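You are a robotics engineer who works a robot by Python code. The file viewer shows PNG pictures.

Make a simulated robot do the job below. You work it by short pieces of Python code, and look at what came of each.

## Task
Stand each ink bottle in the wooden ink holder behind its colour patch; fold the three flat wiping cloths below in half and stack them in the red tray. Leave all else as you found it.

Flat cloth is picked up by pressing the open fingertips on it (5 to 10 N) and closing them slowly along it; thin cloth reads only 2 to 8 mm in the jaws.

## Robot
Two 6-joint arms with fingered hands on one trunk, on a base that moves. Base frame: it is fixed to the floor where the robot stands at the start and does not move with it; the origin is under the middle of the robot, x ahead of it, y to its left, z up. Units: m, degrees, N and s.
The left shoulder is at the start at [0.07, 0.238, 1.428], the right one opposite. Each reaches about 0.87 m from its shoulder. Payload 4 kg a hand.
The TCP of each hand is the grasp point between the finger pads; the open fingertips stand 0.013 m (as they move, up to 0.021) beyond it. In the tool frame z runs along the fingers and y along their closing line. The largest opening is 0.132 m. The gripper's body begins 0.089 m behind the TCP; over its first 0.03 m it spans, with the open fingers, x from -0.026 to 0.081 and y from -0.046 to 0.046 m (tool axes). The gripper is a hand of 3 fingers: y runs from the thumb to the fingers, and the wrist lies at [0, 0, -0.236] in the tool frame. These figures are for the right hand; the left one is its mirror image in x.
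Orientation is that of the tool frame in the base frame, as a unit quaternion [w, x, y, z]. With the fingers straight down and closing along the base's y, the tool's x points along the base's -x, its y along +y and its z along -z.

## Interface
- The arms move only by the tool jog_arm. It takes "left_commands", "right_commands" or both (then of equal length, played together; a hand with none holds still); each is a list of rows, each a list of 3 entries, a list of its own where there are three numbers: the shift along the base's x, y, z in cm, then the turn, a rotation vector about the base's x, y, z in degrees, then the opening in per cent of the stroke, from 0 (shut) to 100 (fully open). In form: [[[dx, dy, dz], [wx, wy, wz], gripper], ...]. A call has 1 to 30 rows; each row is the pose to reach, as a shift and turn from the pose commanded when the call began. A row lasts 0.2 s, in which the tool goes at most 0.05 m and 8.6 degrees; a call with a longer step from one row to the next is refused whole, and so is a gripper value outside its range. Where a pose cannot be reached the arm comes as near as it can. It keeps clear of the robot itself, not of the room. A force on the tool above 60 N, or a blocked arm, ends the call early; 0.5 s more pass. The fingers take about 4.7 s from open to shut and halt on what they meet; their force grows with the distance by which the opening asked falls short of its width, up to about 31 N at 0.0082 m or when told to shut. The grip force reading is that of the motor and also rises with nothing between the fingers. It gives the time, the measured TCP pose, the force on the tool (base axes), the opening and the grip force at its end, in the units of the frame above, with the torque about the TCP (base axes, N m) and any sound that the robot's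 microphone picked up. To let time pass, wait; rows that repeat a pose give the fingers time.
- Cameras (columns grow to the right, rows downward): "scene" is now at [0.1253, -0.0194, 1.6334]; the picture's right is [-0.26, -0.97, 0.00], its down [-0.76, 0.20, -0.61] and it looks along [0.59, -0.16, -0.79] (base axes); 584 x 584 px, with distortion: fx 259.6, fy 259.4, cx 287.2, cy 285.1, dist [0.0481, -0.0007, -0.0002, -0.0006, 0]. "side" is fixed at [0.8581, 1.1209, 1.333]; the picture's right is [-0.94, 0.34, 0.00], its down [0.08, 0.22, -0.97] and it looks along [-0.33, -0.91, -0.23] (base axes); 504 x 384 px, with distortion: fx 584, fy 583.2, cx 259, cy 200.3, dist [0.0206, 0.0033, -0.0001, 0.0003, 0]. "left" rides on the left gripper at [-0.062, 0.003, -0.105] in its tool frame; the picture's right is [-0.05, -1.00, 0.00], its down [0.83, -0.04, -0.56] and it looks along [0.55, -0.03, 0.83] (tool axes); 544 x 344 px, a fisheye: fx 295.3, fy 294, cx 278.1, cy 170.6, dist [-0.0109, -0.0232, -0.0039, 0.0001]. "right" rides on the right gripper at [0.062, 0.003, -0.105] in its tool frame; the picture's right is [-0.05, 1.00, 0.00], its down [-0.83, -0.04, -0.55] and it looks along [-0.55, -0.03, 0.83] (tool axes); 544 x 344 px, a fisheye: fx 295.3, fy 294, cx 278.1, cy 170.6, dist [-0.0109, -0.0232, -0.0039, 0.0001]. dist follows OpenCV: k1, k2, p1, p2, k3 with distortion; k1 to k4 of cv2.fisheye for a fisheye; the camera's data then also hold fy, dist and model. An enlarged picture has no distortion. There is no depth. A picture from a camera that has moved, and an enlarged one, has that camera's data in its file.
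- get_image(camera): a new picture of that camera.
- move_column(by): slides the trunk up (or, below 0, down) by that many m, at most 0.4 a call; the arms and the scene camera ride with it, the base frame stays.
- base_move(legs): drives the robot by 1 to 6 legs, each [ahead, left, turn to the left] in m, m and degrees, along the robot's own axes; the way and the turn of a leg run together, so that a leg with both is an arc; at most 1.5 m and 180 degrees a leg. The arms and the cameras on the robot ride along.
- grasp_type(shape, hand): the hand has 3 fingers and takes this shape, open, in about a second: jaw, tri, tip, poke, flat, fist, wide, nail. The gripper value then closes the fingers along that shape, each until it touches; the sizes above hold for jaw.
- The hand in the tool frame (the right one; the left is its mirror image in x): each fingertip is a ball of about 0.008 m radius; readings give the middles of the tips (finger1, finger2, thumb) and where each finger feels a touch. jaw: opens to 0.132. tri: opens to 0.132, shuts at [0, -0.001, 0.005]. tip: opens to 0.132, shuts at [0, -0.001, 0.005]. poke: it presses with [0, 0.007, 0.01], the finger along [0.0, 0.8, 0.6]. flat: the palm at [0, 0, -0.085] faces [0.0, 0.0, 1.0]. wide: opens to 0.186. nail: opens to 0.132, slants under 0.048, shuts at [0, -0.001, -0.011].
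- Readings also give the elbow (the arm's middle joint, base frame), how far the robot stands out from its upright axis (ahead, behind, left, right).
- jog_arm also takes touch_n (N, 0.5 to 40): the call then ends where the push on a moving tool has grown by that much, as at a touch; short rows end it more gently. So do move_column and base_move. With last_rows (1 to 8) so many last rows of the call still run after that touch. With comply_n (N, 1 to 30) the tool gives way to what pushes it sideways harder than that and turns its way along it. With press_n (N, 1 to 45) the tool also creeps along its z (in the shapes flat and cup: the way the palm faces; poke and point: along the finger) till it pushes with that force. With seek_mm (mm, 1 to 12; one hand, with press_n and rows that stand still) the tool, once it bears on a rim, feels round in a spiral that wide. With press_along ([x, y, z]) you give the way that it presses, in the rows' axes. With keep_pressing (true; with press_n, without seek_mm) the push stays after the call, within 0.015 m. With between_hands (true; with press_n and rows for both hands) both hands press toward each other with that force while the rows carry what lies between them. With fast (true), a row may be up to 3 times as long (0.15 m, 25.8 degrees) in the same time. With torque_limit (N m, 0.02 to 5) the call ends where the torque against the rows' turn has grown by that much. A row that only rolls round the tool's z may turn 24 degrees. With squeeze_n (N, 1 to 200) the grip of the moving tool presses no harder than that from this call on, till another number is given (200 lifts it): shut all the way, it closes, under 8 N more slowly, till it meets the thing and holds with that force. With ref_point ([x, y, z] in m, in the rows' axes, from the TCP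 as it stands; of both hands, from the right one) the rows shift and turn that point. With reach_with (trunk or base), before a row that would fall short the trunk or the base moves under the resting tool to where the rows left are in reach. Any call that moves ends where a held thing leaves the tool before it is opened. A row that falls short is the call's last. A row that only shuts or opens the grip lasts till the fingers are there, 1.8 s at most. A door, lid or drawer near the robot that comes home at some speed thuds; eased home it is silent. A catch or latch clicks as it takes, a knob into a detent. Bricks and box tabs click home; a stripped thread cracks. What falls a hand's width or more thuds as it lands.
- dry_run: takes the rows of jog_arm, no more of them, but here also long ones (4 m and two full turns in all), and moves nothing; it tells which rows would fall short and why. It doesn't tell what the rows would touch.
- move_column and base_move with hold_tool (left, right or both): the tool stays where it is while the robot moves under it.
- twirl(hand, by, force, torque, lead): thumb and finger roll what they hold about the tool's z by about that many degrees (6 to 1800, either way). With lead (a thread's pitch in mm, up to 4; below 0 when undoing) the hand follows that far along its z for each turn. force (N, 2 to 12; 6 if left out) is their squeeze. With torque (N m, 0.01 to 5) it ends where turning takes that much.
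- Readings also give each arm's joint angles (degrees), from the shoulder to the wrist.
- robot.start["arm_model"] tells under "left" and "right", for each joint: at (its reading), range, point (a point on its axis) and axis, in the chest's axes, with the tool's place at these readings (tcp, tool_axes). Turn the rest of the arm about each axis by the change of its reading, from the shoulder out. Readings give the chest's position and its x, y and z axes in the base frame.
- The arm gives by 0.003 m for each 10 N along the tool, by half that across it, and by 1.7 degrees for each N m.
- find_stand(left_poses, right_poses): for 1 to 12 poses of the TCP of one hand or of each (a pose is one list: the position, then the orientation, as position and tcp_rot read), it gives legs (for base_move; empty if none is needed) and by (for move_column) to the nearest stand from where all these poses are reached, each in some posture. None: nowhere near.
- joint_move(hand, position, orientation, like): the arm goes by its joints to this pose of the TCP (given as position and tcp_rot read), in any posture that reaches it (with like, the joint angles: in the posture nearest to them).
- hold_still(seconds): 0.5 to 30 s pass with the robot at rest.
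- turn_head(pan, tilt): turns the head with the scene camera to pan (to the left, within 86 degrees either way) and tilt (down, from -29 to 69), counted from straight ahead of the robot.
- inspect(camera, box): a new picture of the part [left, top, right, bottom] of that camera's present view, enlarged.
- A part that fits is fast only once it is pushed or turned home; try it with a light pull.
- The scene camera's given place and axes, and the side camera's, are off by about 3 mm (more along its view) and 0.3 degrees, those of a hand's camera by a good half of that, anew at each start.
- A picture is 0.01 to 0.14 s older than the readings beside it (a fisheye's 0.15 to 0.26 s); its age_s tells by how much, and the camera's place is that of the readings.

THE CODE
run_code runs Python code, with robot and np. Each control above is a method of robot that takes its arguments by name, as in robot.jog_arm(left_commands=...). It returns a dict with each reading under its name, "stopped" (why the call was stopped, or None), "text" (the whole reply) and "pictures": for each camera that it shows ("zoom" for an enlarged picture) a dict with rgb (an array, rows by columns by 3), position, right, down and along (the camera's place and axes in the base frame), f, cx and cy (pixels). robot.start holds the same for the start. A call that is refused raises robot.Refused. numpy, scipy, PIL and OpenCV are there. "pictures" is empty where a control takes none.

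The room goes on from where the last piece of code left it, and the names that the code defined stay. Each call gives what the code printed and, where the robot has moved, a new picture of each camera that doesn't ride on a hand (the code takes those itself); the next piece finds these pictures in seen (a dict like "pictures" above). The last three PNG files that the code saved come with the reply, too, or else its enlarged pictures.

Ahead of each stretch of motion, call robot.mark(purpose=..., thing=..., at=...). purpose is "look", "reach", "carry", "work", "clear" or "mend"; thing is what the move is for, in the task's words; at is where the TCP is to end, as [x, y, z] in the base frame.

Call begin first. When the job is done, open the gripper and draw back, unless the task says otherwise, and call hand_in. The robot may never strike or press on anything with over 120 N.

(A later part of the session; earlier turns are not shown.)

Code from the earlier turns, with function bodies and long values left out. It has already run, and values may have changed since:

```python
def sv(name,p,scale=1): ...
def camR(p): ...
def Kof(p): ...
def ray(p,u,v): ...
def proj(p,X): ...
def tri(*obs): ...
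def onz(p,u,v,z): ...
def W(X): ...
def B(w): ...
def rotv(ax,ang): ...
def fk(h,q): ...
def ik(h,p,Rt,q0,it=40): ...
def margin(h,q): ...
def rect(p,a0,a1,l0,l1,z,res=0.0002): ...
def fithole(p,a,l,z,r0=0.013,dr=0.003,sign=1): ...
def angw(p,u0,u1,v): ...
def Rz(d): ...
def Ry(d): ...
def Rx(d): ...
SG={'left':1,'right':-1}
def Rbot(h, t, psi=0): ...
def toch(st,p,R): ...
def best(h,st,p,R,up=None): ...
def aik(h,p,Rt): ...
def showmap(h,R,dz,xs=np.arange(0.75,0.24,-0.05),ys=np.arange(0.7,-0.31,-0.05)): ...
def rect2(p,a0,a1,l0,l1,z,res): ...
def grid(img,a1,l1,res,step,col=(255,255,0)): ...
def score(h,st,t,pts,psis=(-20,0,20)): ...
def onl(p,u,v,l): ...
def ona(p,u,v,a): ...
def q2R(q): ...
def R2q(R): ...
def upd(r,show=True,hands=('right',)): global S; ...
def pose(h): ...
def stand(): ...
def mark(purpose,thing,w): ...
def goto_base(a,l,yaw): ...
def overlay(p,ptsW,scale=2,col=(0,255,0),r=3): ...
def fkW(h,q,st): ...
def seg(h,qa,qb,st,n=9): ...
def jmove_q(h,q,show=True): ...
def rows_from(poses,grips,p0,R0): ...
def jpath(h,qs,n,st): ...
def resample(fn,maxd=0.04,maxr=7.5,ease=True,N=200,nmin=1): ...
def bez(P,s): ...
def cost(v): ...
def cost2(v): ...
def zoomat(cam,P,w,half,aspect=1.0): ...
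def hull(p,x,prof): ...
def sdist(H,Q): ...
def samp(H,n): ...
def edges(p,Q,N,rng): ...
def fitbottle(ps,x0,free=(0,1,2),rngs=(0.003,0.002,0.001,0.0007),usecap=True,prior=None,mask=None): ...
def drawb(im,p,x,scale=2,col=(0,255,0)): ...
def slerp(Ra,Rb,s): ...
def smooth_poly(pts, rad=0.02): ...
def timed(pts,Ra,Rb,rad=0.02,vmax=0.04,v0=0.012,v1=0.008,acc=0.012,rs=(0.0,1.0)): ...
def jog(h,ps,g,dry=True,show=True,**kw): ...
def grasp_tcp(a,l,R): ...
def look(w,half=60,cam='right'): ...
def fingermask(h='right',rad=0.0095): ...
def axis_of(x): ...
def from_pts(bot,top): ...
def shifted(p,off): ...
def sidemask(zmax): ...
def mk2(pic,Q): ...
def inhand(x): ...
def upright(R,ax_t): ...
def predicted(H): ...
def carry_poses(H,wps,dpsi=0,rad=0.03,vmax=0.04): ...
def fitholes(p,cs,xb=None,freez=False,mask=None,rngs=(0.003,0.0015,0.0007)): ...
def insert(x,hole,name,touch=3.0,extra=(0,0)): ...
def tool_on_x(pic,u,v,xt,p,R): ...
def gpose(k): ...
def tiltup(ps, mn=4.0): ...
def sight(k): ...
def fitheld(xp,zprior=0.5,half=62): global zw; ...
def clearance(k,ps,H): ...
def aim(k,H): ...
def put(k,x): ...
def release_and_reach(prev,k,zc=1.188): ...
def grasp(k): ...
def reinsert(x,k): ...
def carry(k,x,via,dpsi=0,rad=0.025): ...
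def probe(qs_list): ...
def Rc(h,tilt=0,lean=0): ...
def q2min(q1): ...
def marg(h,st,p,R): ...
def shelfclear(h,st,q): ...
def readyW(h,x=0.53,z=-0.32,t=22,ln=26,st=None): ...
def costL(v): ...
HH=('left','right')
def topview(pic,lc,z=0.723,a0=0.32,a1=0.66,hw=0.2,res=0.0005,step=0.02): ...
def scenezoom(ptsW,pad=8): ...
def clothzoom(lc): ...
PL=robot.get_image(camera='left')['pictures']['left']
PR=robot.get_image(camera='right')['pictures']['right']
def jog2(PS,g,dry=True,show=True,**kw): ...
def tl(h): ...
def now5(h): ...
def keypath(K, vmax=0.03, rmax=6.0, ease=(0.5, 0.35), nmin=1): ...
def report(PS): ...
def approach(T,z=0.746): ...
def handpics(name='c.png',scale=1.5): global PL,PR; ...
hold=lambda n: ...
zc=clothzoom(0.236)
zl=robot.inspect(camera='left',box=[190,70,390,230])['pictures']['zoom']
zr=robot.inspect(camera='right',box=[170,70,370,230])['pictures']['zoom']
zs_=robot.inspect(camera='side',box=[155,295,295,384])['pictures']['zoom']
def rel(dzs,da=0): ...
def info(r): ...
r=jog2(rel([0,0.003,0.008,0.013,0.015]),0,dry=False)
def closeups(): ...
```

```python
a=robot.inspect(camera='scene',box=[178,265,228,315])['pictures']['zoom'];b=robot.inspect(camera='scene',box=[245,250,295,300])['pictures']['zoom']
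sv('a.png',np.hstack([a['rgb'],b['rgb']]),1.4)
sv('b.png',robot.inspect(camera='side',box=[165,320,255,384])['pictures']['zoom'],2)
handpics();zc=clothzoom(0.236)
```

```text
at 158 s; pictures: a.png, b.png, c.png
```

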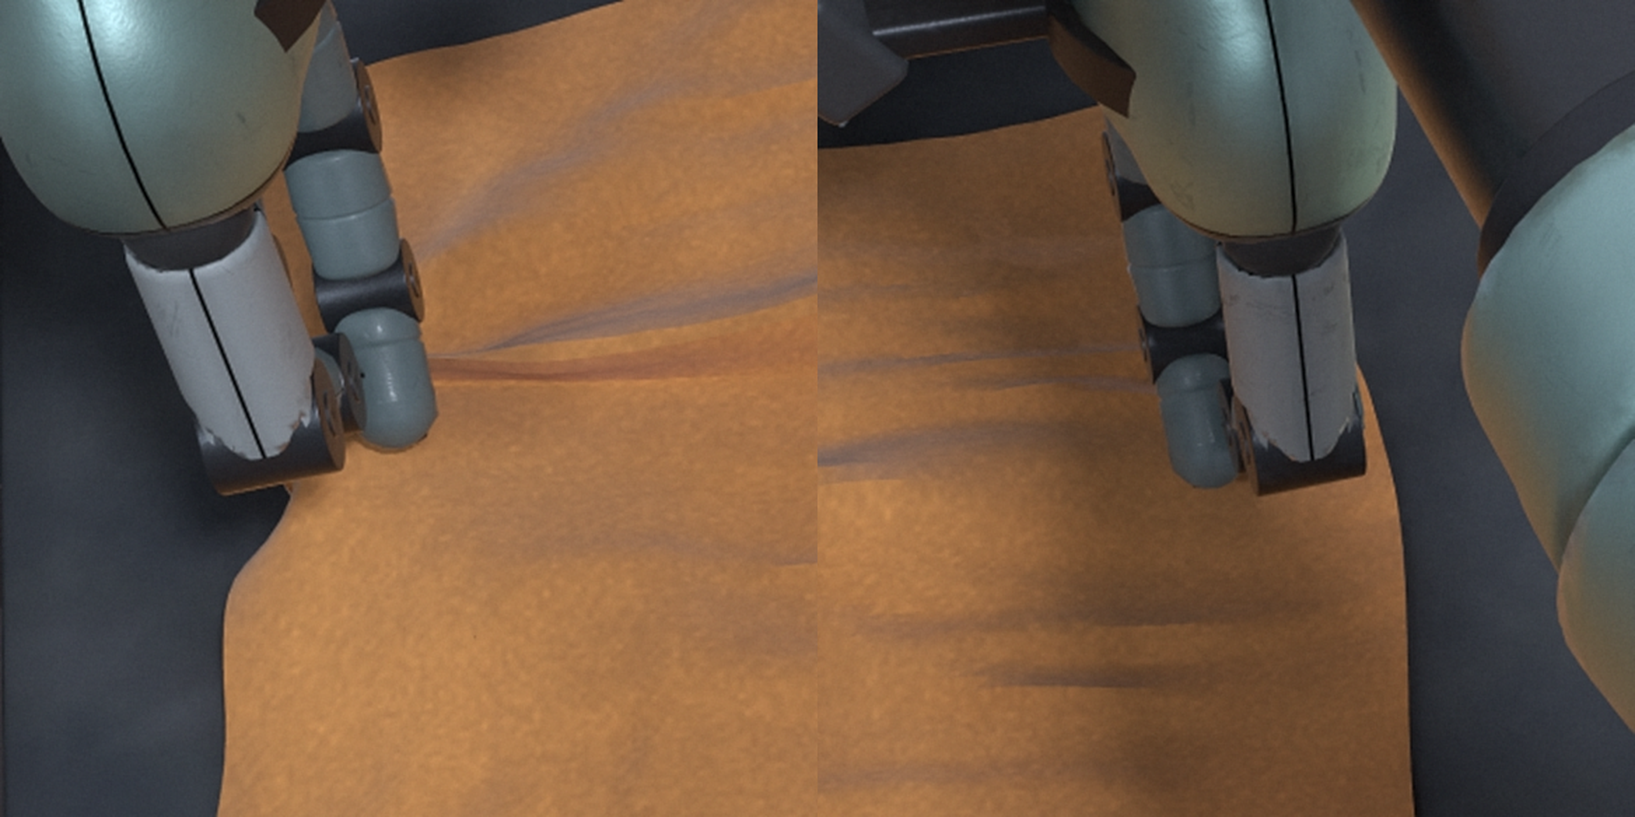

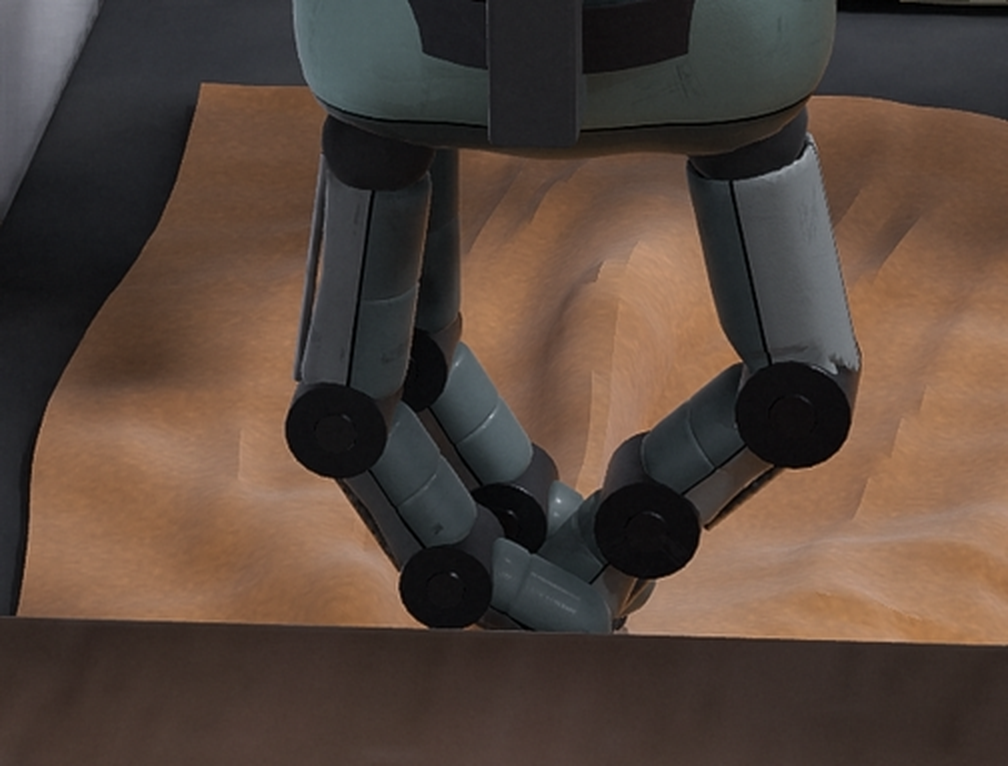

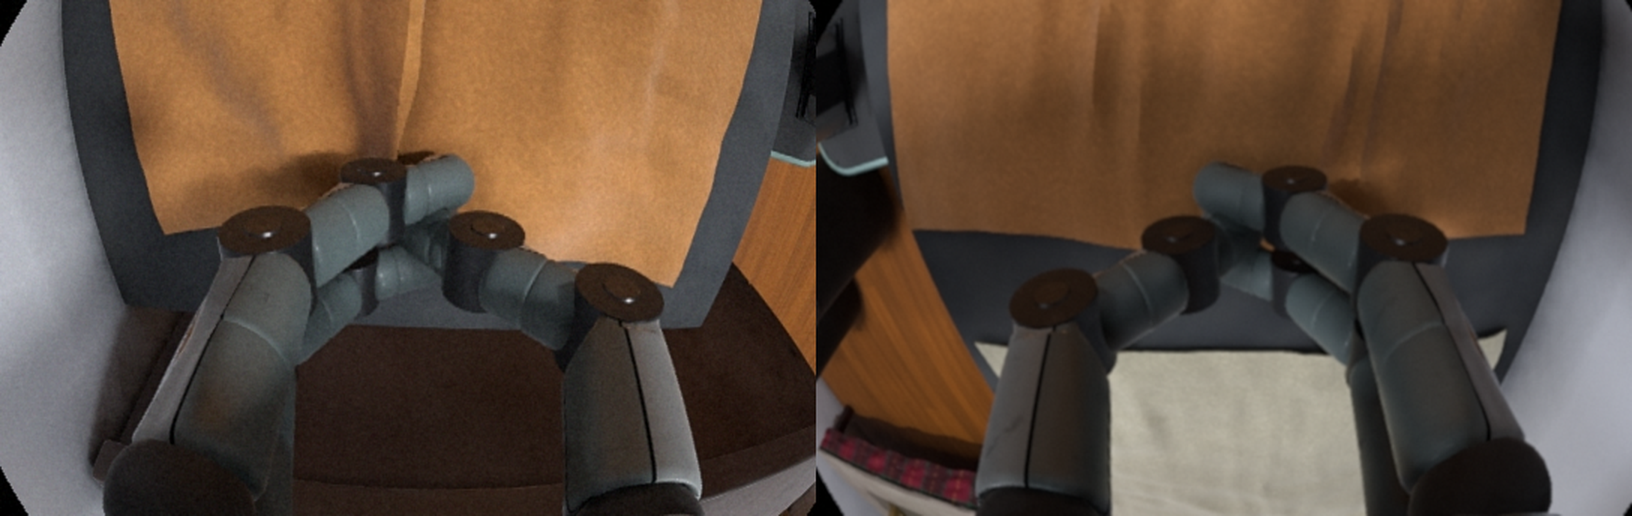

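```python
sv('a.png',topview(zc,0.236))
sv('b.png',np.hstack([topview(PL,0.3,hw=0.12),topview(PR,0.17,hw=0.12)]),1.5)
print(pose('left')[0],pose('right')[0])
```

```text
[0.4927 0.3468 0.75  ] [0.4897 0.1202 0.7466]
at 158 s; pictures: a.png, b.png
```

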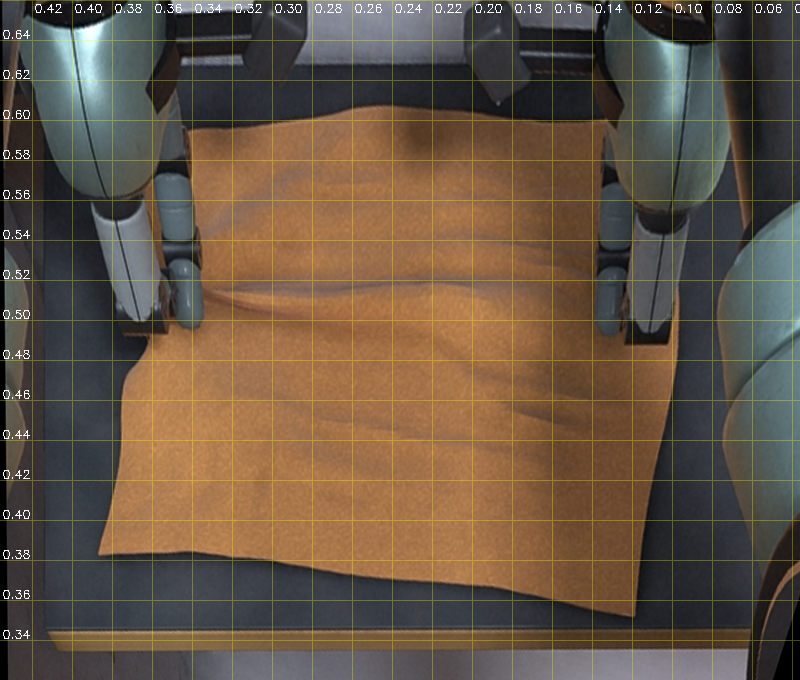

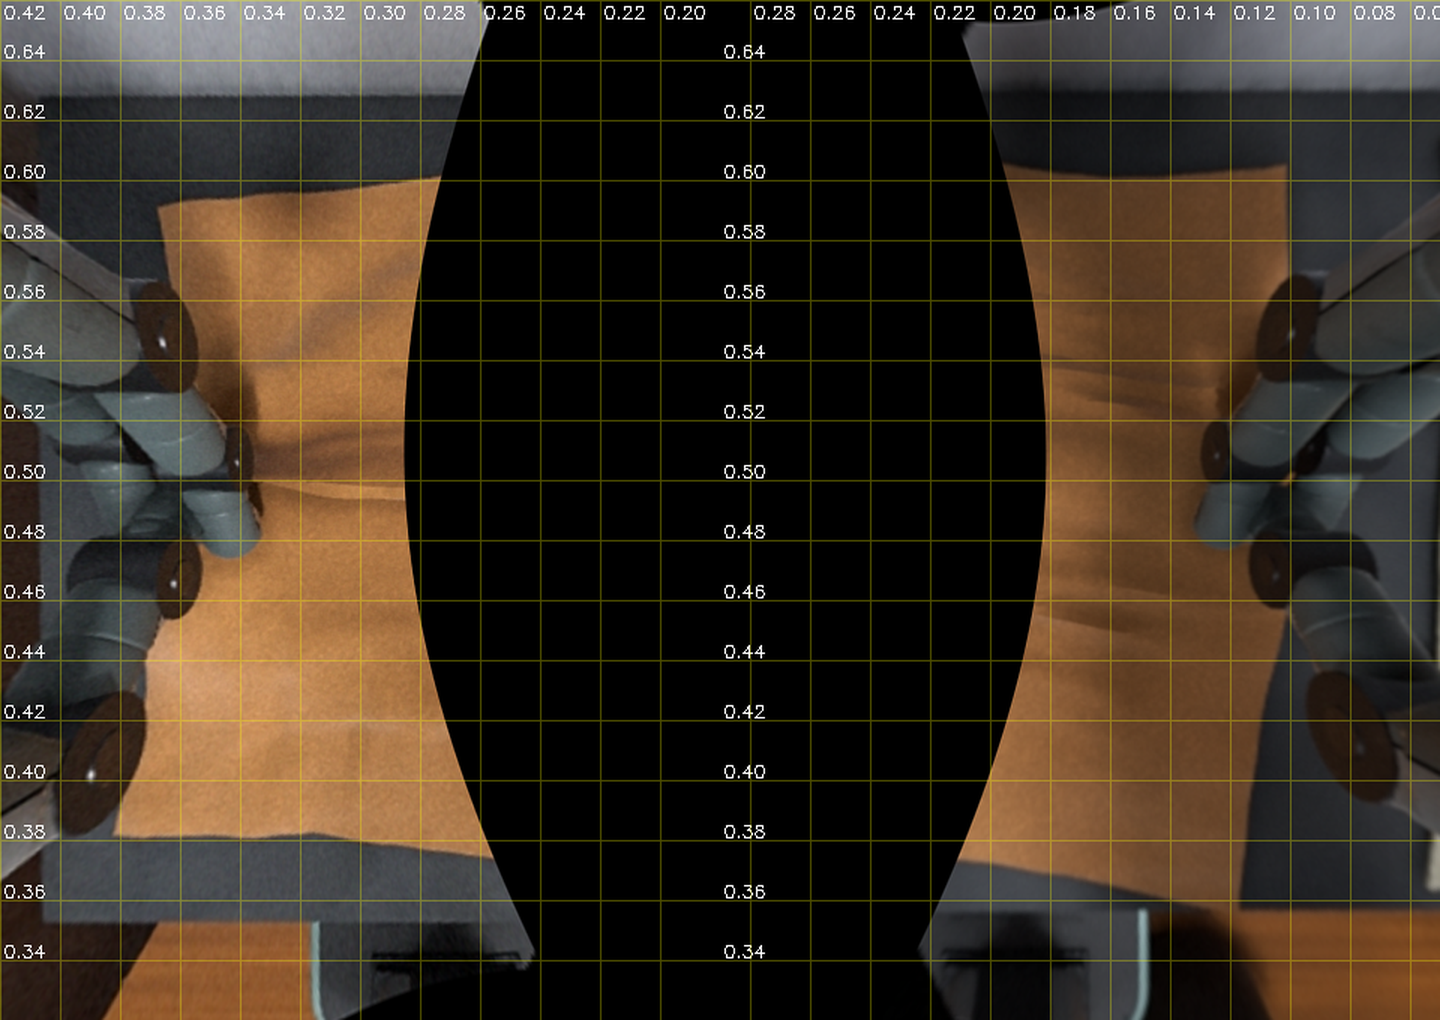

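```python
p0,R0=pose('right');Rv=Rc('right')
mark('mend','orange wiping cloth',[0.479,0.120,0.735])
n=15;ps=[(p0+(np.array([0.479,0.120,0.742])-p0)*s**2,Rv) for s in np.linspace(0,1,n+1)[1:]]
jog('right',ps,np.minimum(68,np.linspace(0,72,n+1)[1:]+2))
r=jog('right',[pose('right')]*5,68,dry=False,press_n=9,keep_pressing=True);info(r)
gs=np.linspace(68,36,9)[1:]
r=jog('right',[pose('right')]*len(gs),gs,dry=False,press_n=9,keep_pressing=True);info(r)
handpics();zc=clothzoom(0.236);sv('a.png',topview(zc,0.236))
```

```text
t 163.8 stopped None
  right W [0.4793 0.12   0.7421] F [-0.1  0.2  0.3] w 0.0876 gf 0.1 q [47.5, -13.1, 0.0, 47.6, -9.0, -95.2, 9.0]
   err mm [0.3 0.  0.1] deg [-0.03 -0.25  0.16] rows 15
t 165.2 stopped None
  right W [0.4793 0.1197 0.7349] F [-1.7 -1.1  9.5] w 0.0883 gf 0.1 q [47.7, -13.0, 0.0, 45.6, -8.9, -93.5, 9.2]
   err mm [ 0.  -0.3 -7.2] deg [-0.03 -0.25 -0.16] rows 5
['left_mean force: [-0.09, -0.51, 0.1]', 'left_fingertips: [[-0.0124, -0.0056, 0.0018], [0.012, -0.0003, 0.0001], [0.0006, -0.0009, -0.001]]', 'right_mean force: [-0.99, -0.46, 5.47]', 'right_still pressing with: 9', 'right_fingertips: [[0.012, 0.0518, 0.005], [-0.0117, 0.0527, 0.0047], [0.0002, -0.0552, 0.0039]]']
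t 171.3 stopped None
  right W [0.4813 0.1203 0.7333] F [ 1.4 -0.6 11.1] w 0.0221 gf 1.4 q [48.0, -12.9, 0.0, 44.9, -8.8, -92.7, 9.4]
   err mm [ 2.   0.6 -1.6] deg [ 0.06 -0.32  0.  ] rows 8
['left_mean force: [-0.02, -0.52, 0.18]', 'left_fingertips: [[-0.0124, -0.0056, 0.0018], [0.0126, -0.0011, 0.0004], [0.0006, -0.0009, -0.001]]', 'right_mean force: [0.49, -0.25, 8.3]', 'right_still pressing with: 9', 'right_fingertips: [[0.0119, 0.0129, 0.0029], [-0.0116, 0.0152, 0.0038], [-0.0001, -0.0148, 0.0018]]', 'right_touch: [-, -, [0.0005, -0.0159, 0.0122]]']
at 171 s; pictures: scene, side, c.png, a.png
```

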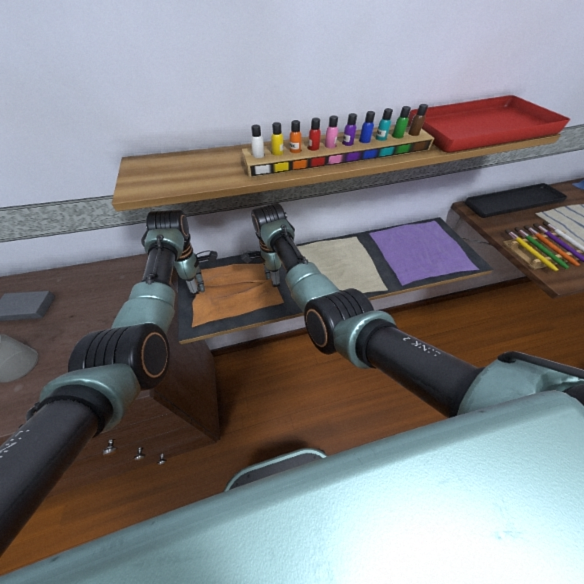

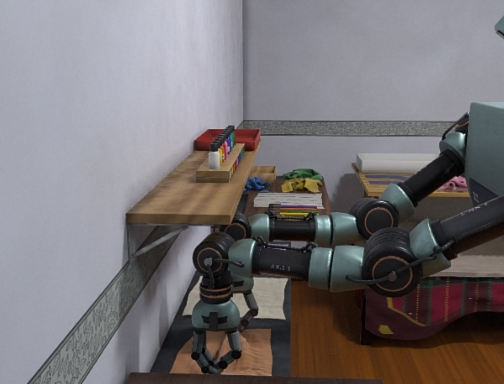

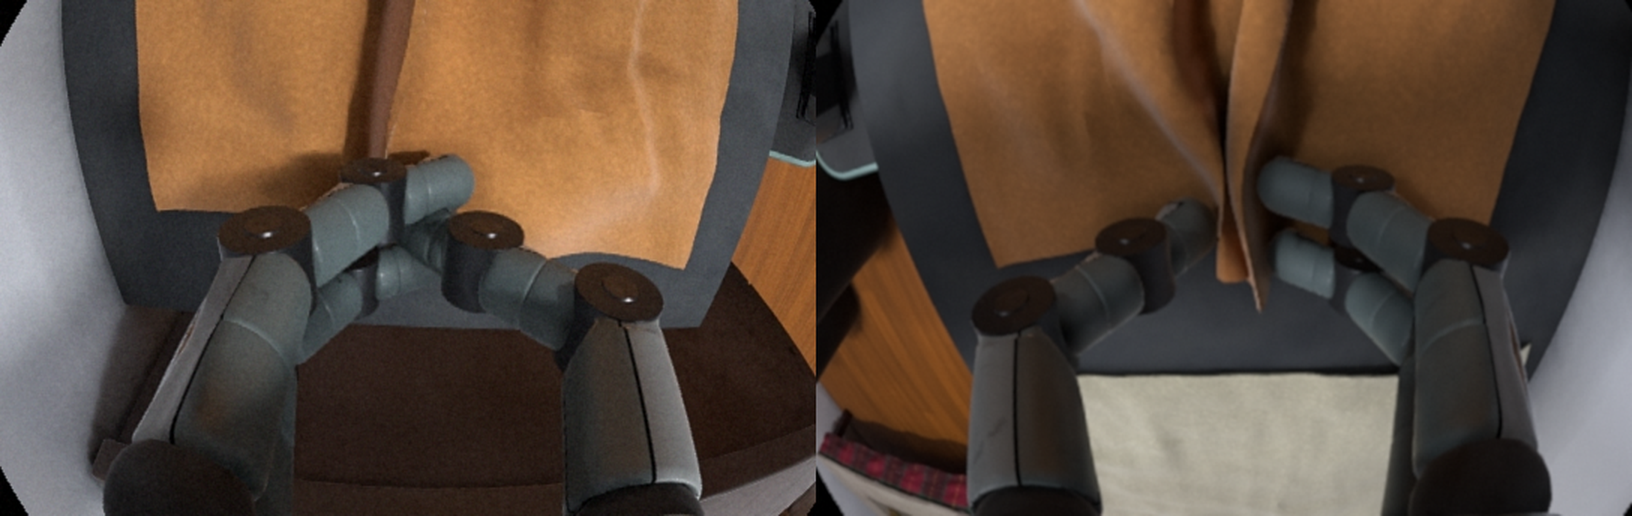

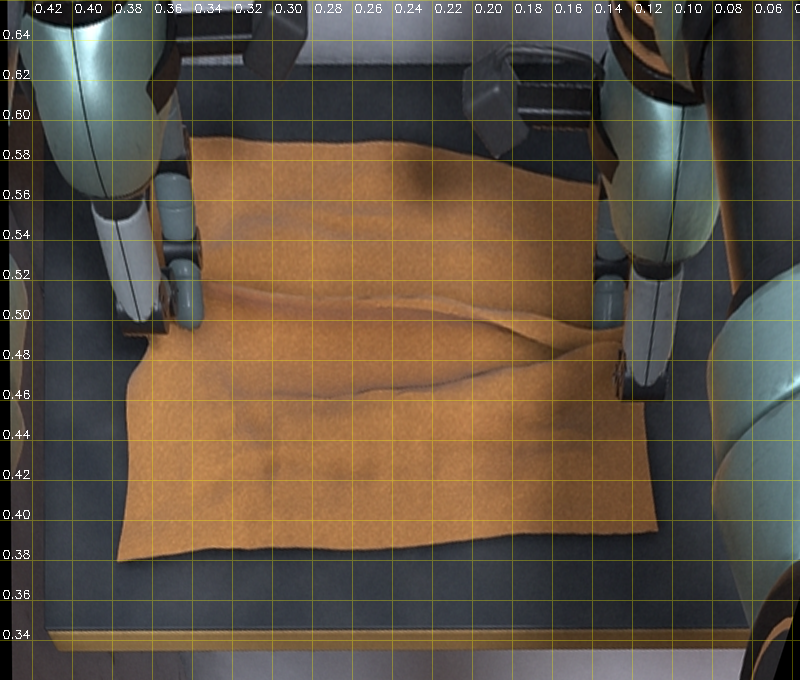

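```python
zr=robot.inspect(camera='right',box=[150,0,420,230])['pictures']['zoom'];sv('a.png',zr,2)
sv('b.png',robot.inspect(camera='scene',box=[180,245,300,335])['pictures']['zoom'],2)
sv('c.png',np.hstack([topview(PL,0.3,hw=0.12),topview(PR,0.17,hw=0.12)]),1.5)
```

```text
at 171 s; pictures: a.png, b.png, c.png
```

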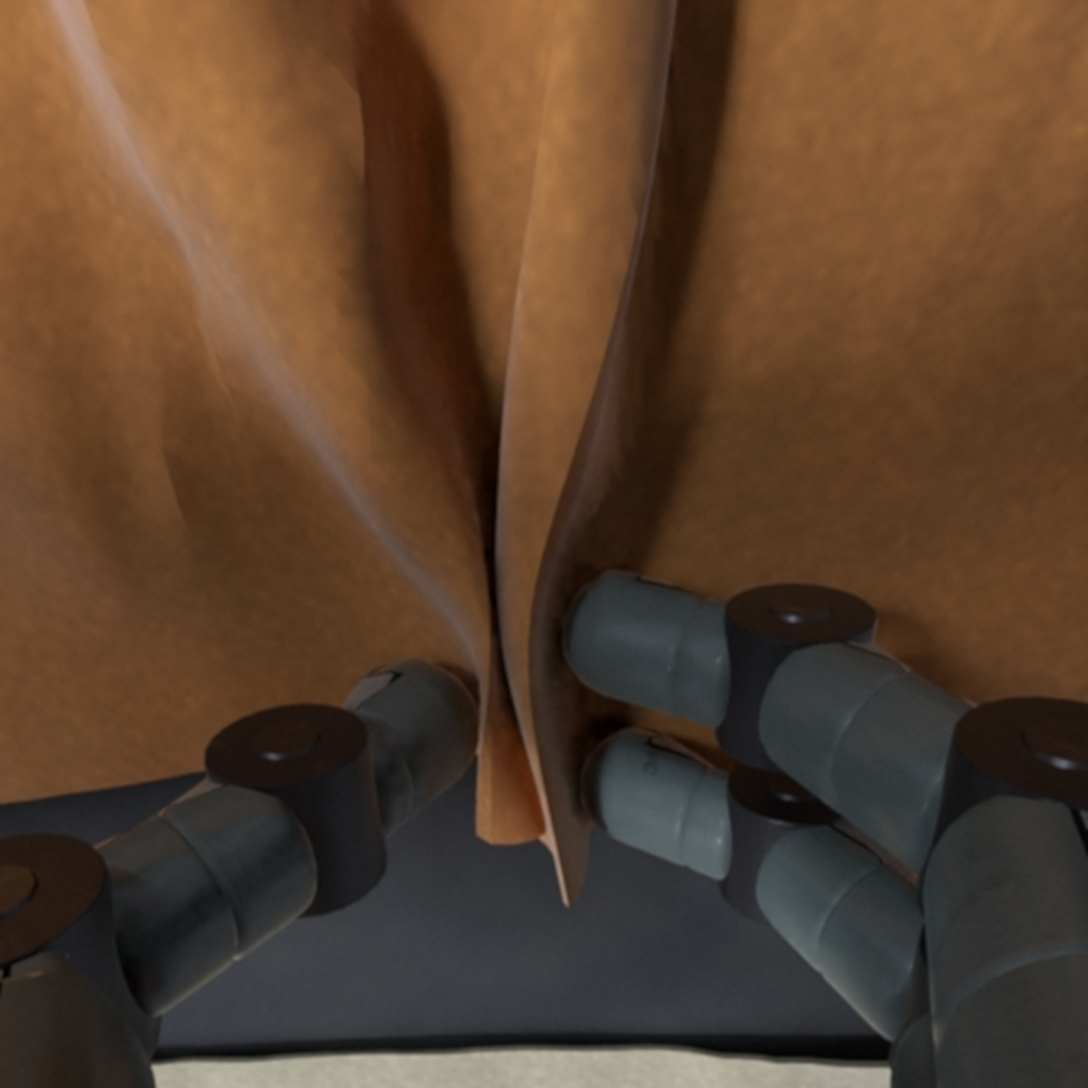

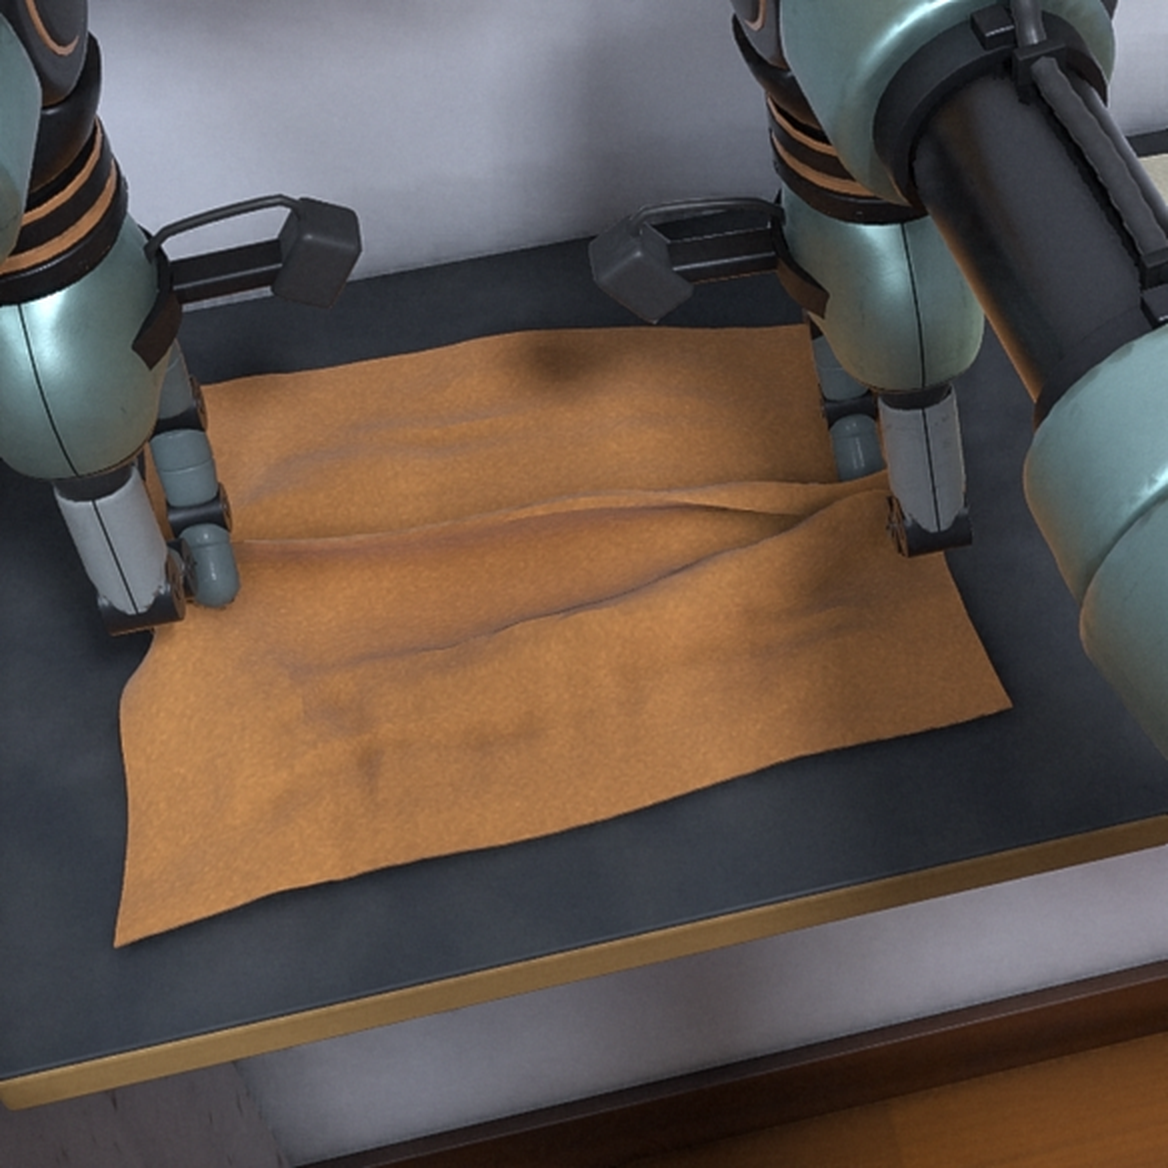

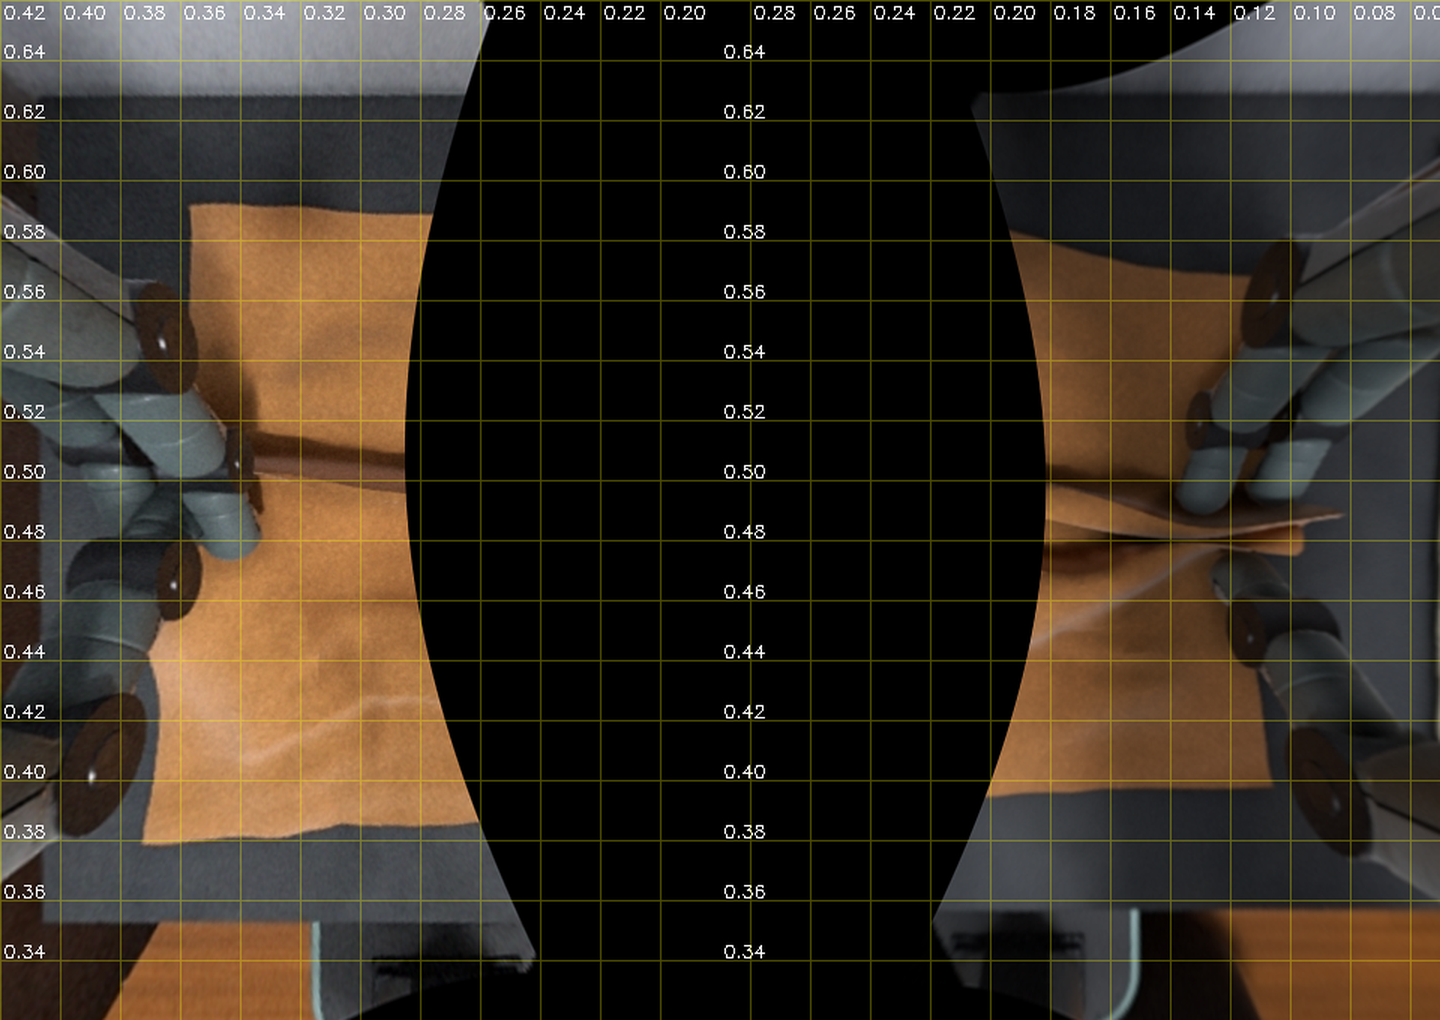

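```python
mark('mend','orange wiping cloth',[0.486,0.344,0.735])
p0,R0=pose('left')
jog('left',[(p0+[-0.002,0,-0.001],R0),(p0+[-0.004,0,-0.002],R0),(p0+[-0.006,-0.001,-0.003],R0),(p0+[-0.006,-0.001,-0.003],R0)],[10,20,30,34],dry=False)
zc=clothzoom(0.236);sv('b.png',topview(zc,0.236))
r=jog('right',[pose('right')]*4,[36,48,60,70],dry=False,press_n=6);info(r)
handpics();zc=clothzoom(0.236);sv('a.png',topview(zc,0.236))
```

```text
t 172.8 stopped None
  left W [0.4862 0.3456 0.7468] F [ 0.2 -0.3  0.2] w 0.0437 gf 0.0 q [50.0, -12.6, 0.0, 43.9, -8.1, -93.9, 8.7]
   err mm [ 0.2 -0.2 -0.7] deg [0. 0. 0.] rows 4
t 175.1 stopped None
  right W [0.4798 0.1203 0.7354] F [-1.1  0.3  9.5] w 0.0972 gf 27.2 q [47.8, -12.9, 0.0, 45.7, -8.7, -93.5, 9.3]
   err mm [-0.9 -0.   1.5] deg [ 0.13  0.19 -0.09] rows 4
['left_mean force: [0.07, -0.4, 0.15]', 'left_fingertips: [[-0.0126, 0.03, 0.0051], [0.0117, 0.029, 0.0063], [-0.0001, -0.0322, 0.0036]]', 'right_mean force: [-1.1, 0.62, 7.38]', 'right_fingertips: [[0.012, 0.049, 0.0051], [-0.0125, 0.0604, 0.0043], [-0.0004, -0.0547, 0.0038]]']
at 176 s; pictures: scene, side, b.png, c.png, a.png
```

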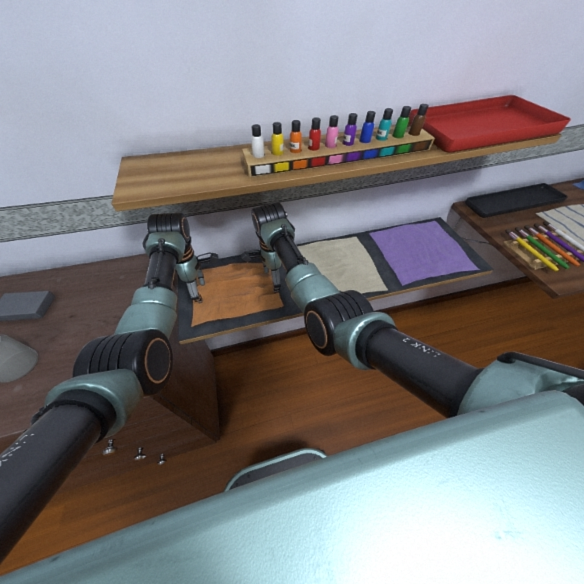

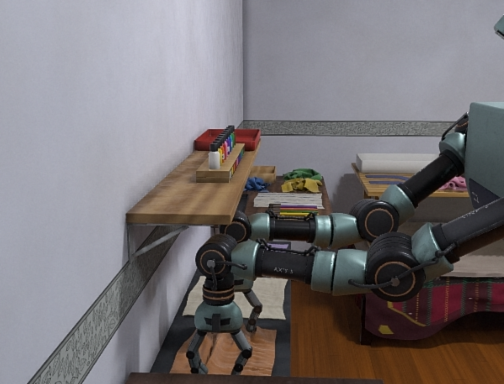

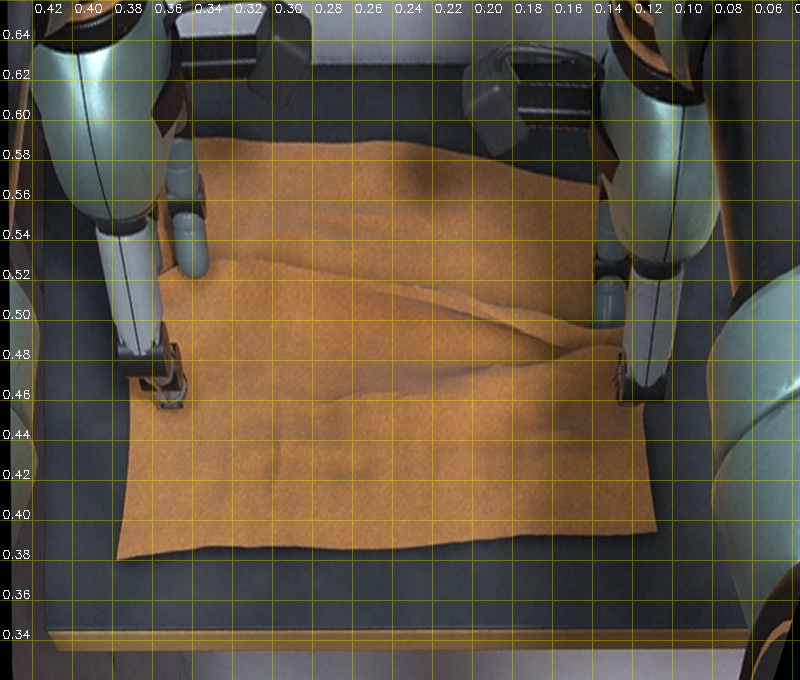

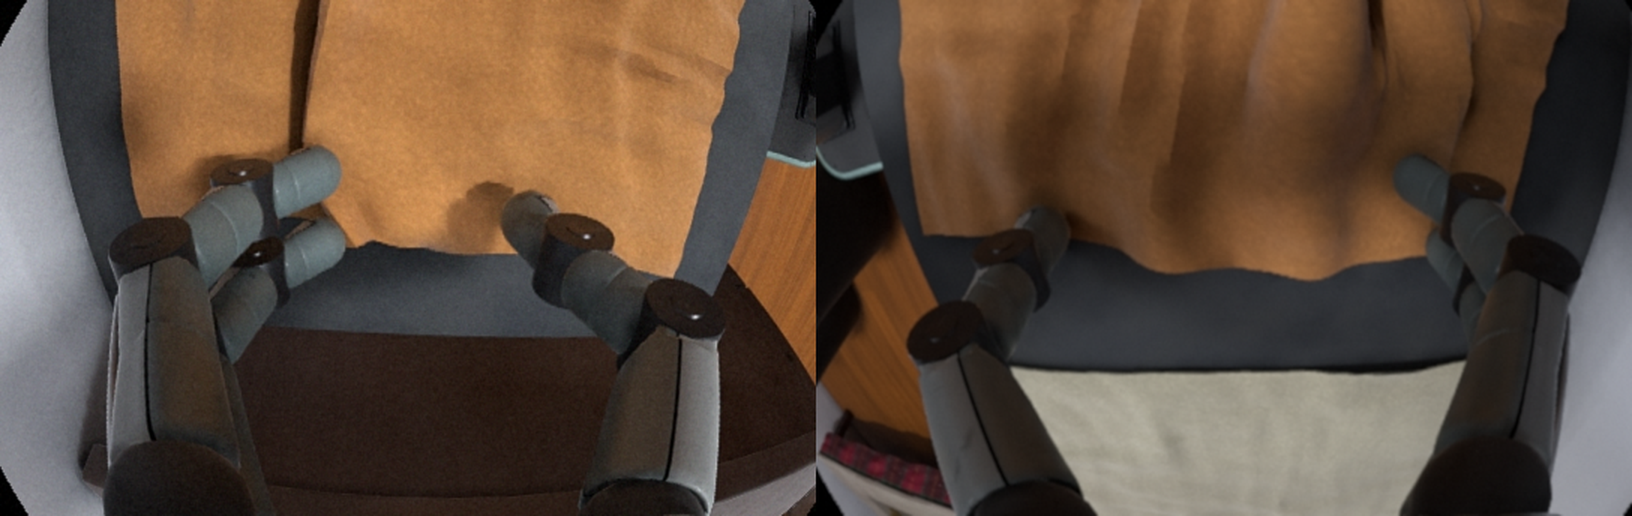

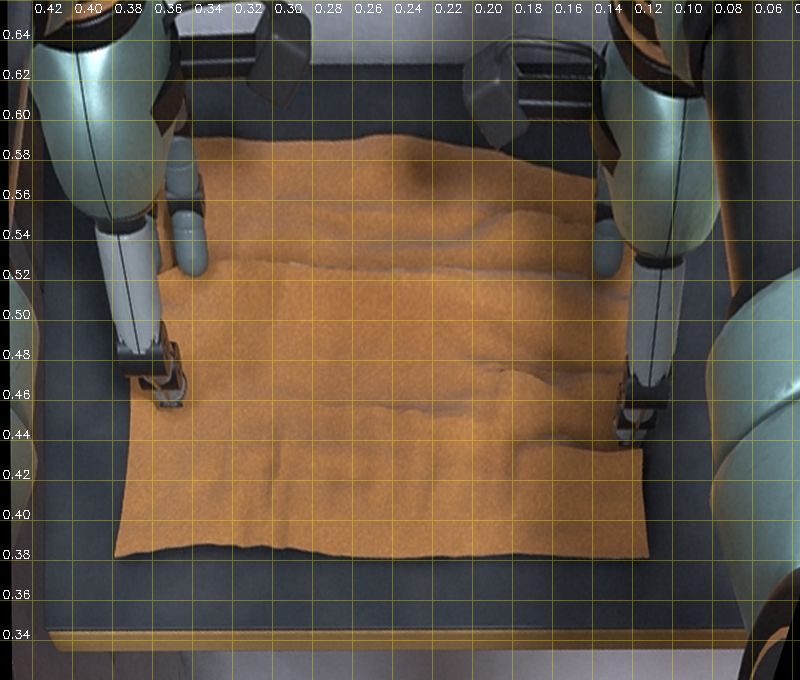

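```python
st=stand()
def tcp_for_fingers(h,a,l,z,t,ln,half=0.025):
    R=Rc(h,t,ln);tip=np.array([0.012*SG[h],half,0.005]) if ln>0 else np.array([0,half,0.005])
    # lowest finger is the outer one when leaning
    return np.array([a,l,z+0.008])-R@tip
for h,l in (('left',0.352),('right',0.132)):
    for t,ln in ((-10,6),(-15,6),(-15,12),(-20,10),(-20,15),(-25,10),(-25,15)):
        o=[]
        for a in (0.397,0.355):
            p=tcp_for_fingers(h,a,l,0.722,t,ln);m,q=marg(h,st,p,Rc(h,t,ln));o.append((round(m),round(shelfclear(h,st,q)*1000)))
        print(h,t,ln,o,p)
print([round(marg(h,st,(a,l,0.735),Rc(h))[0]) for a in (0.455,0.465,0.475) for h,l in (('left',0.35),('right',0.13))])
sv('a.png',np.hstack([topview(PL,0.3,hw=0.12),topview(PR,0.17,hw=0.12)]),1.5)
sv('b.png',robot.inspect(camera='scene',box=[180,245,300,335])['pictures']['zoom'],2)
```

```text
left -10 6 [(-2, 45), (-11, 68)] [0.3315 0.3406 0.7405]
left -15 6 [(-1, 40), (-6, 57)] [0.3325 0.3406 0.7425]
left -15 12 [(-1, 43), (-6, 59)] [0.3328 0.3413 0.7436]
left -20 10 [(-2, 44), (-8, 52)] [0.3339 0.3411 0.7451]
left -20 15 [(-1, 48), (-7, 56)] [0.3342 0.3417 0.746 ]
left -25 10 [(-1, 49), (-9, 52)] [0.3353 0.3411 0.7469]
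left -25 15 [(-1, 53), (-8, 56)] [0.3357 0.3417 0.7478]
right -10 6 [(-7, 44), (-17, 68)] [0.3315 0.1434 0.7405]
right -15 6 [(-1, 40), (-12, 57)] [0.3325 0.1434 0.7425]
right -15 12 [(0, 43), (-6, 59)] [0.3328 0.1427 0.7436]
right -20 10 [(-1, 44), (-7, 52)] [0.3339 0.1429 0.7451]
right -20 15 [(0, 48), (-6, 56)] [0.3342 0.1423 0.746 ]
right -25 10 [(0, 49), (-8, 52)] [0.3353 0.1429 0.7469]
right -25 15 [(0, 53), (-7, 56)] [0.3357 0.1423 0.7478]
[5, 2, 7, 4, 10, 7]
at 177 s; pictures: a.png, b.png
```

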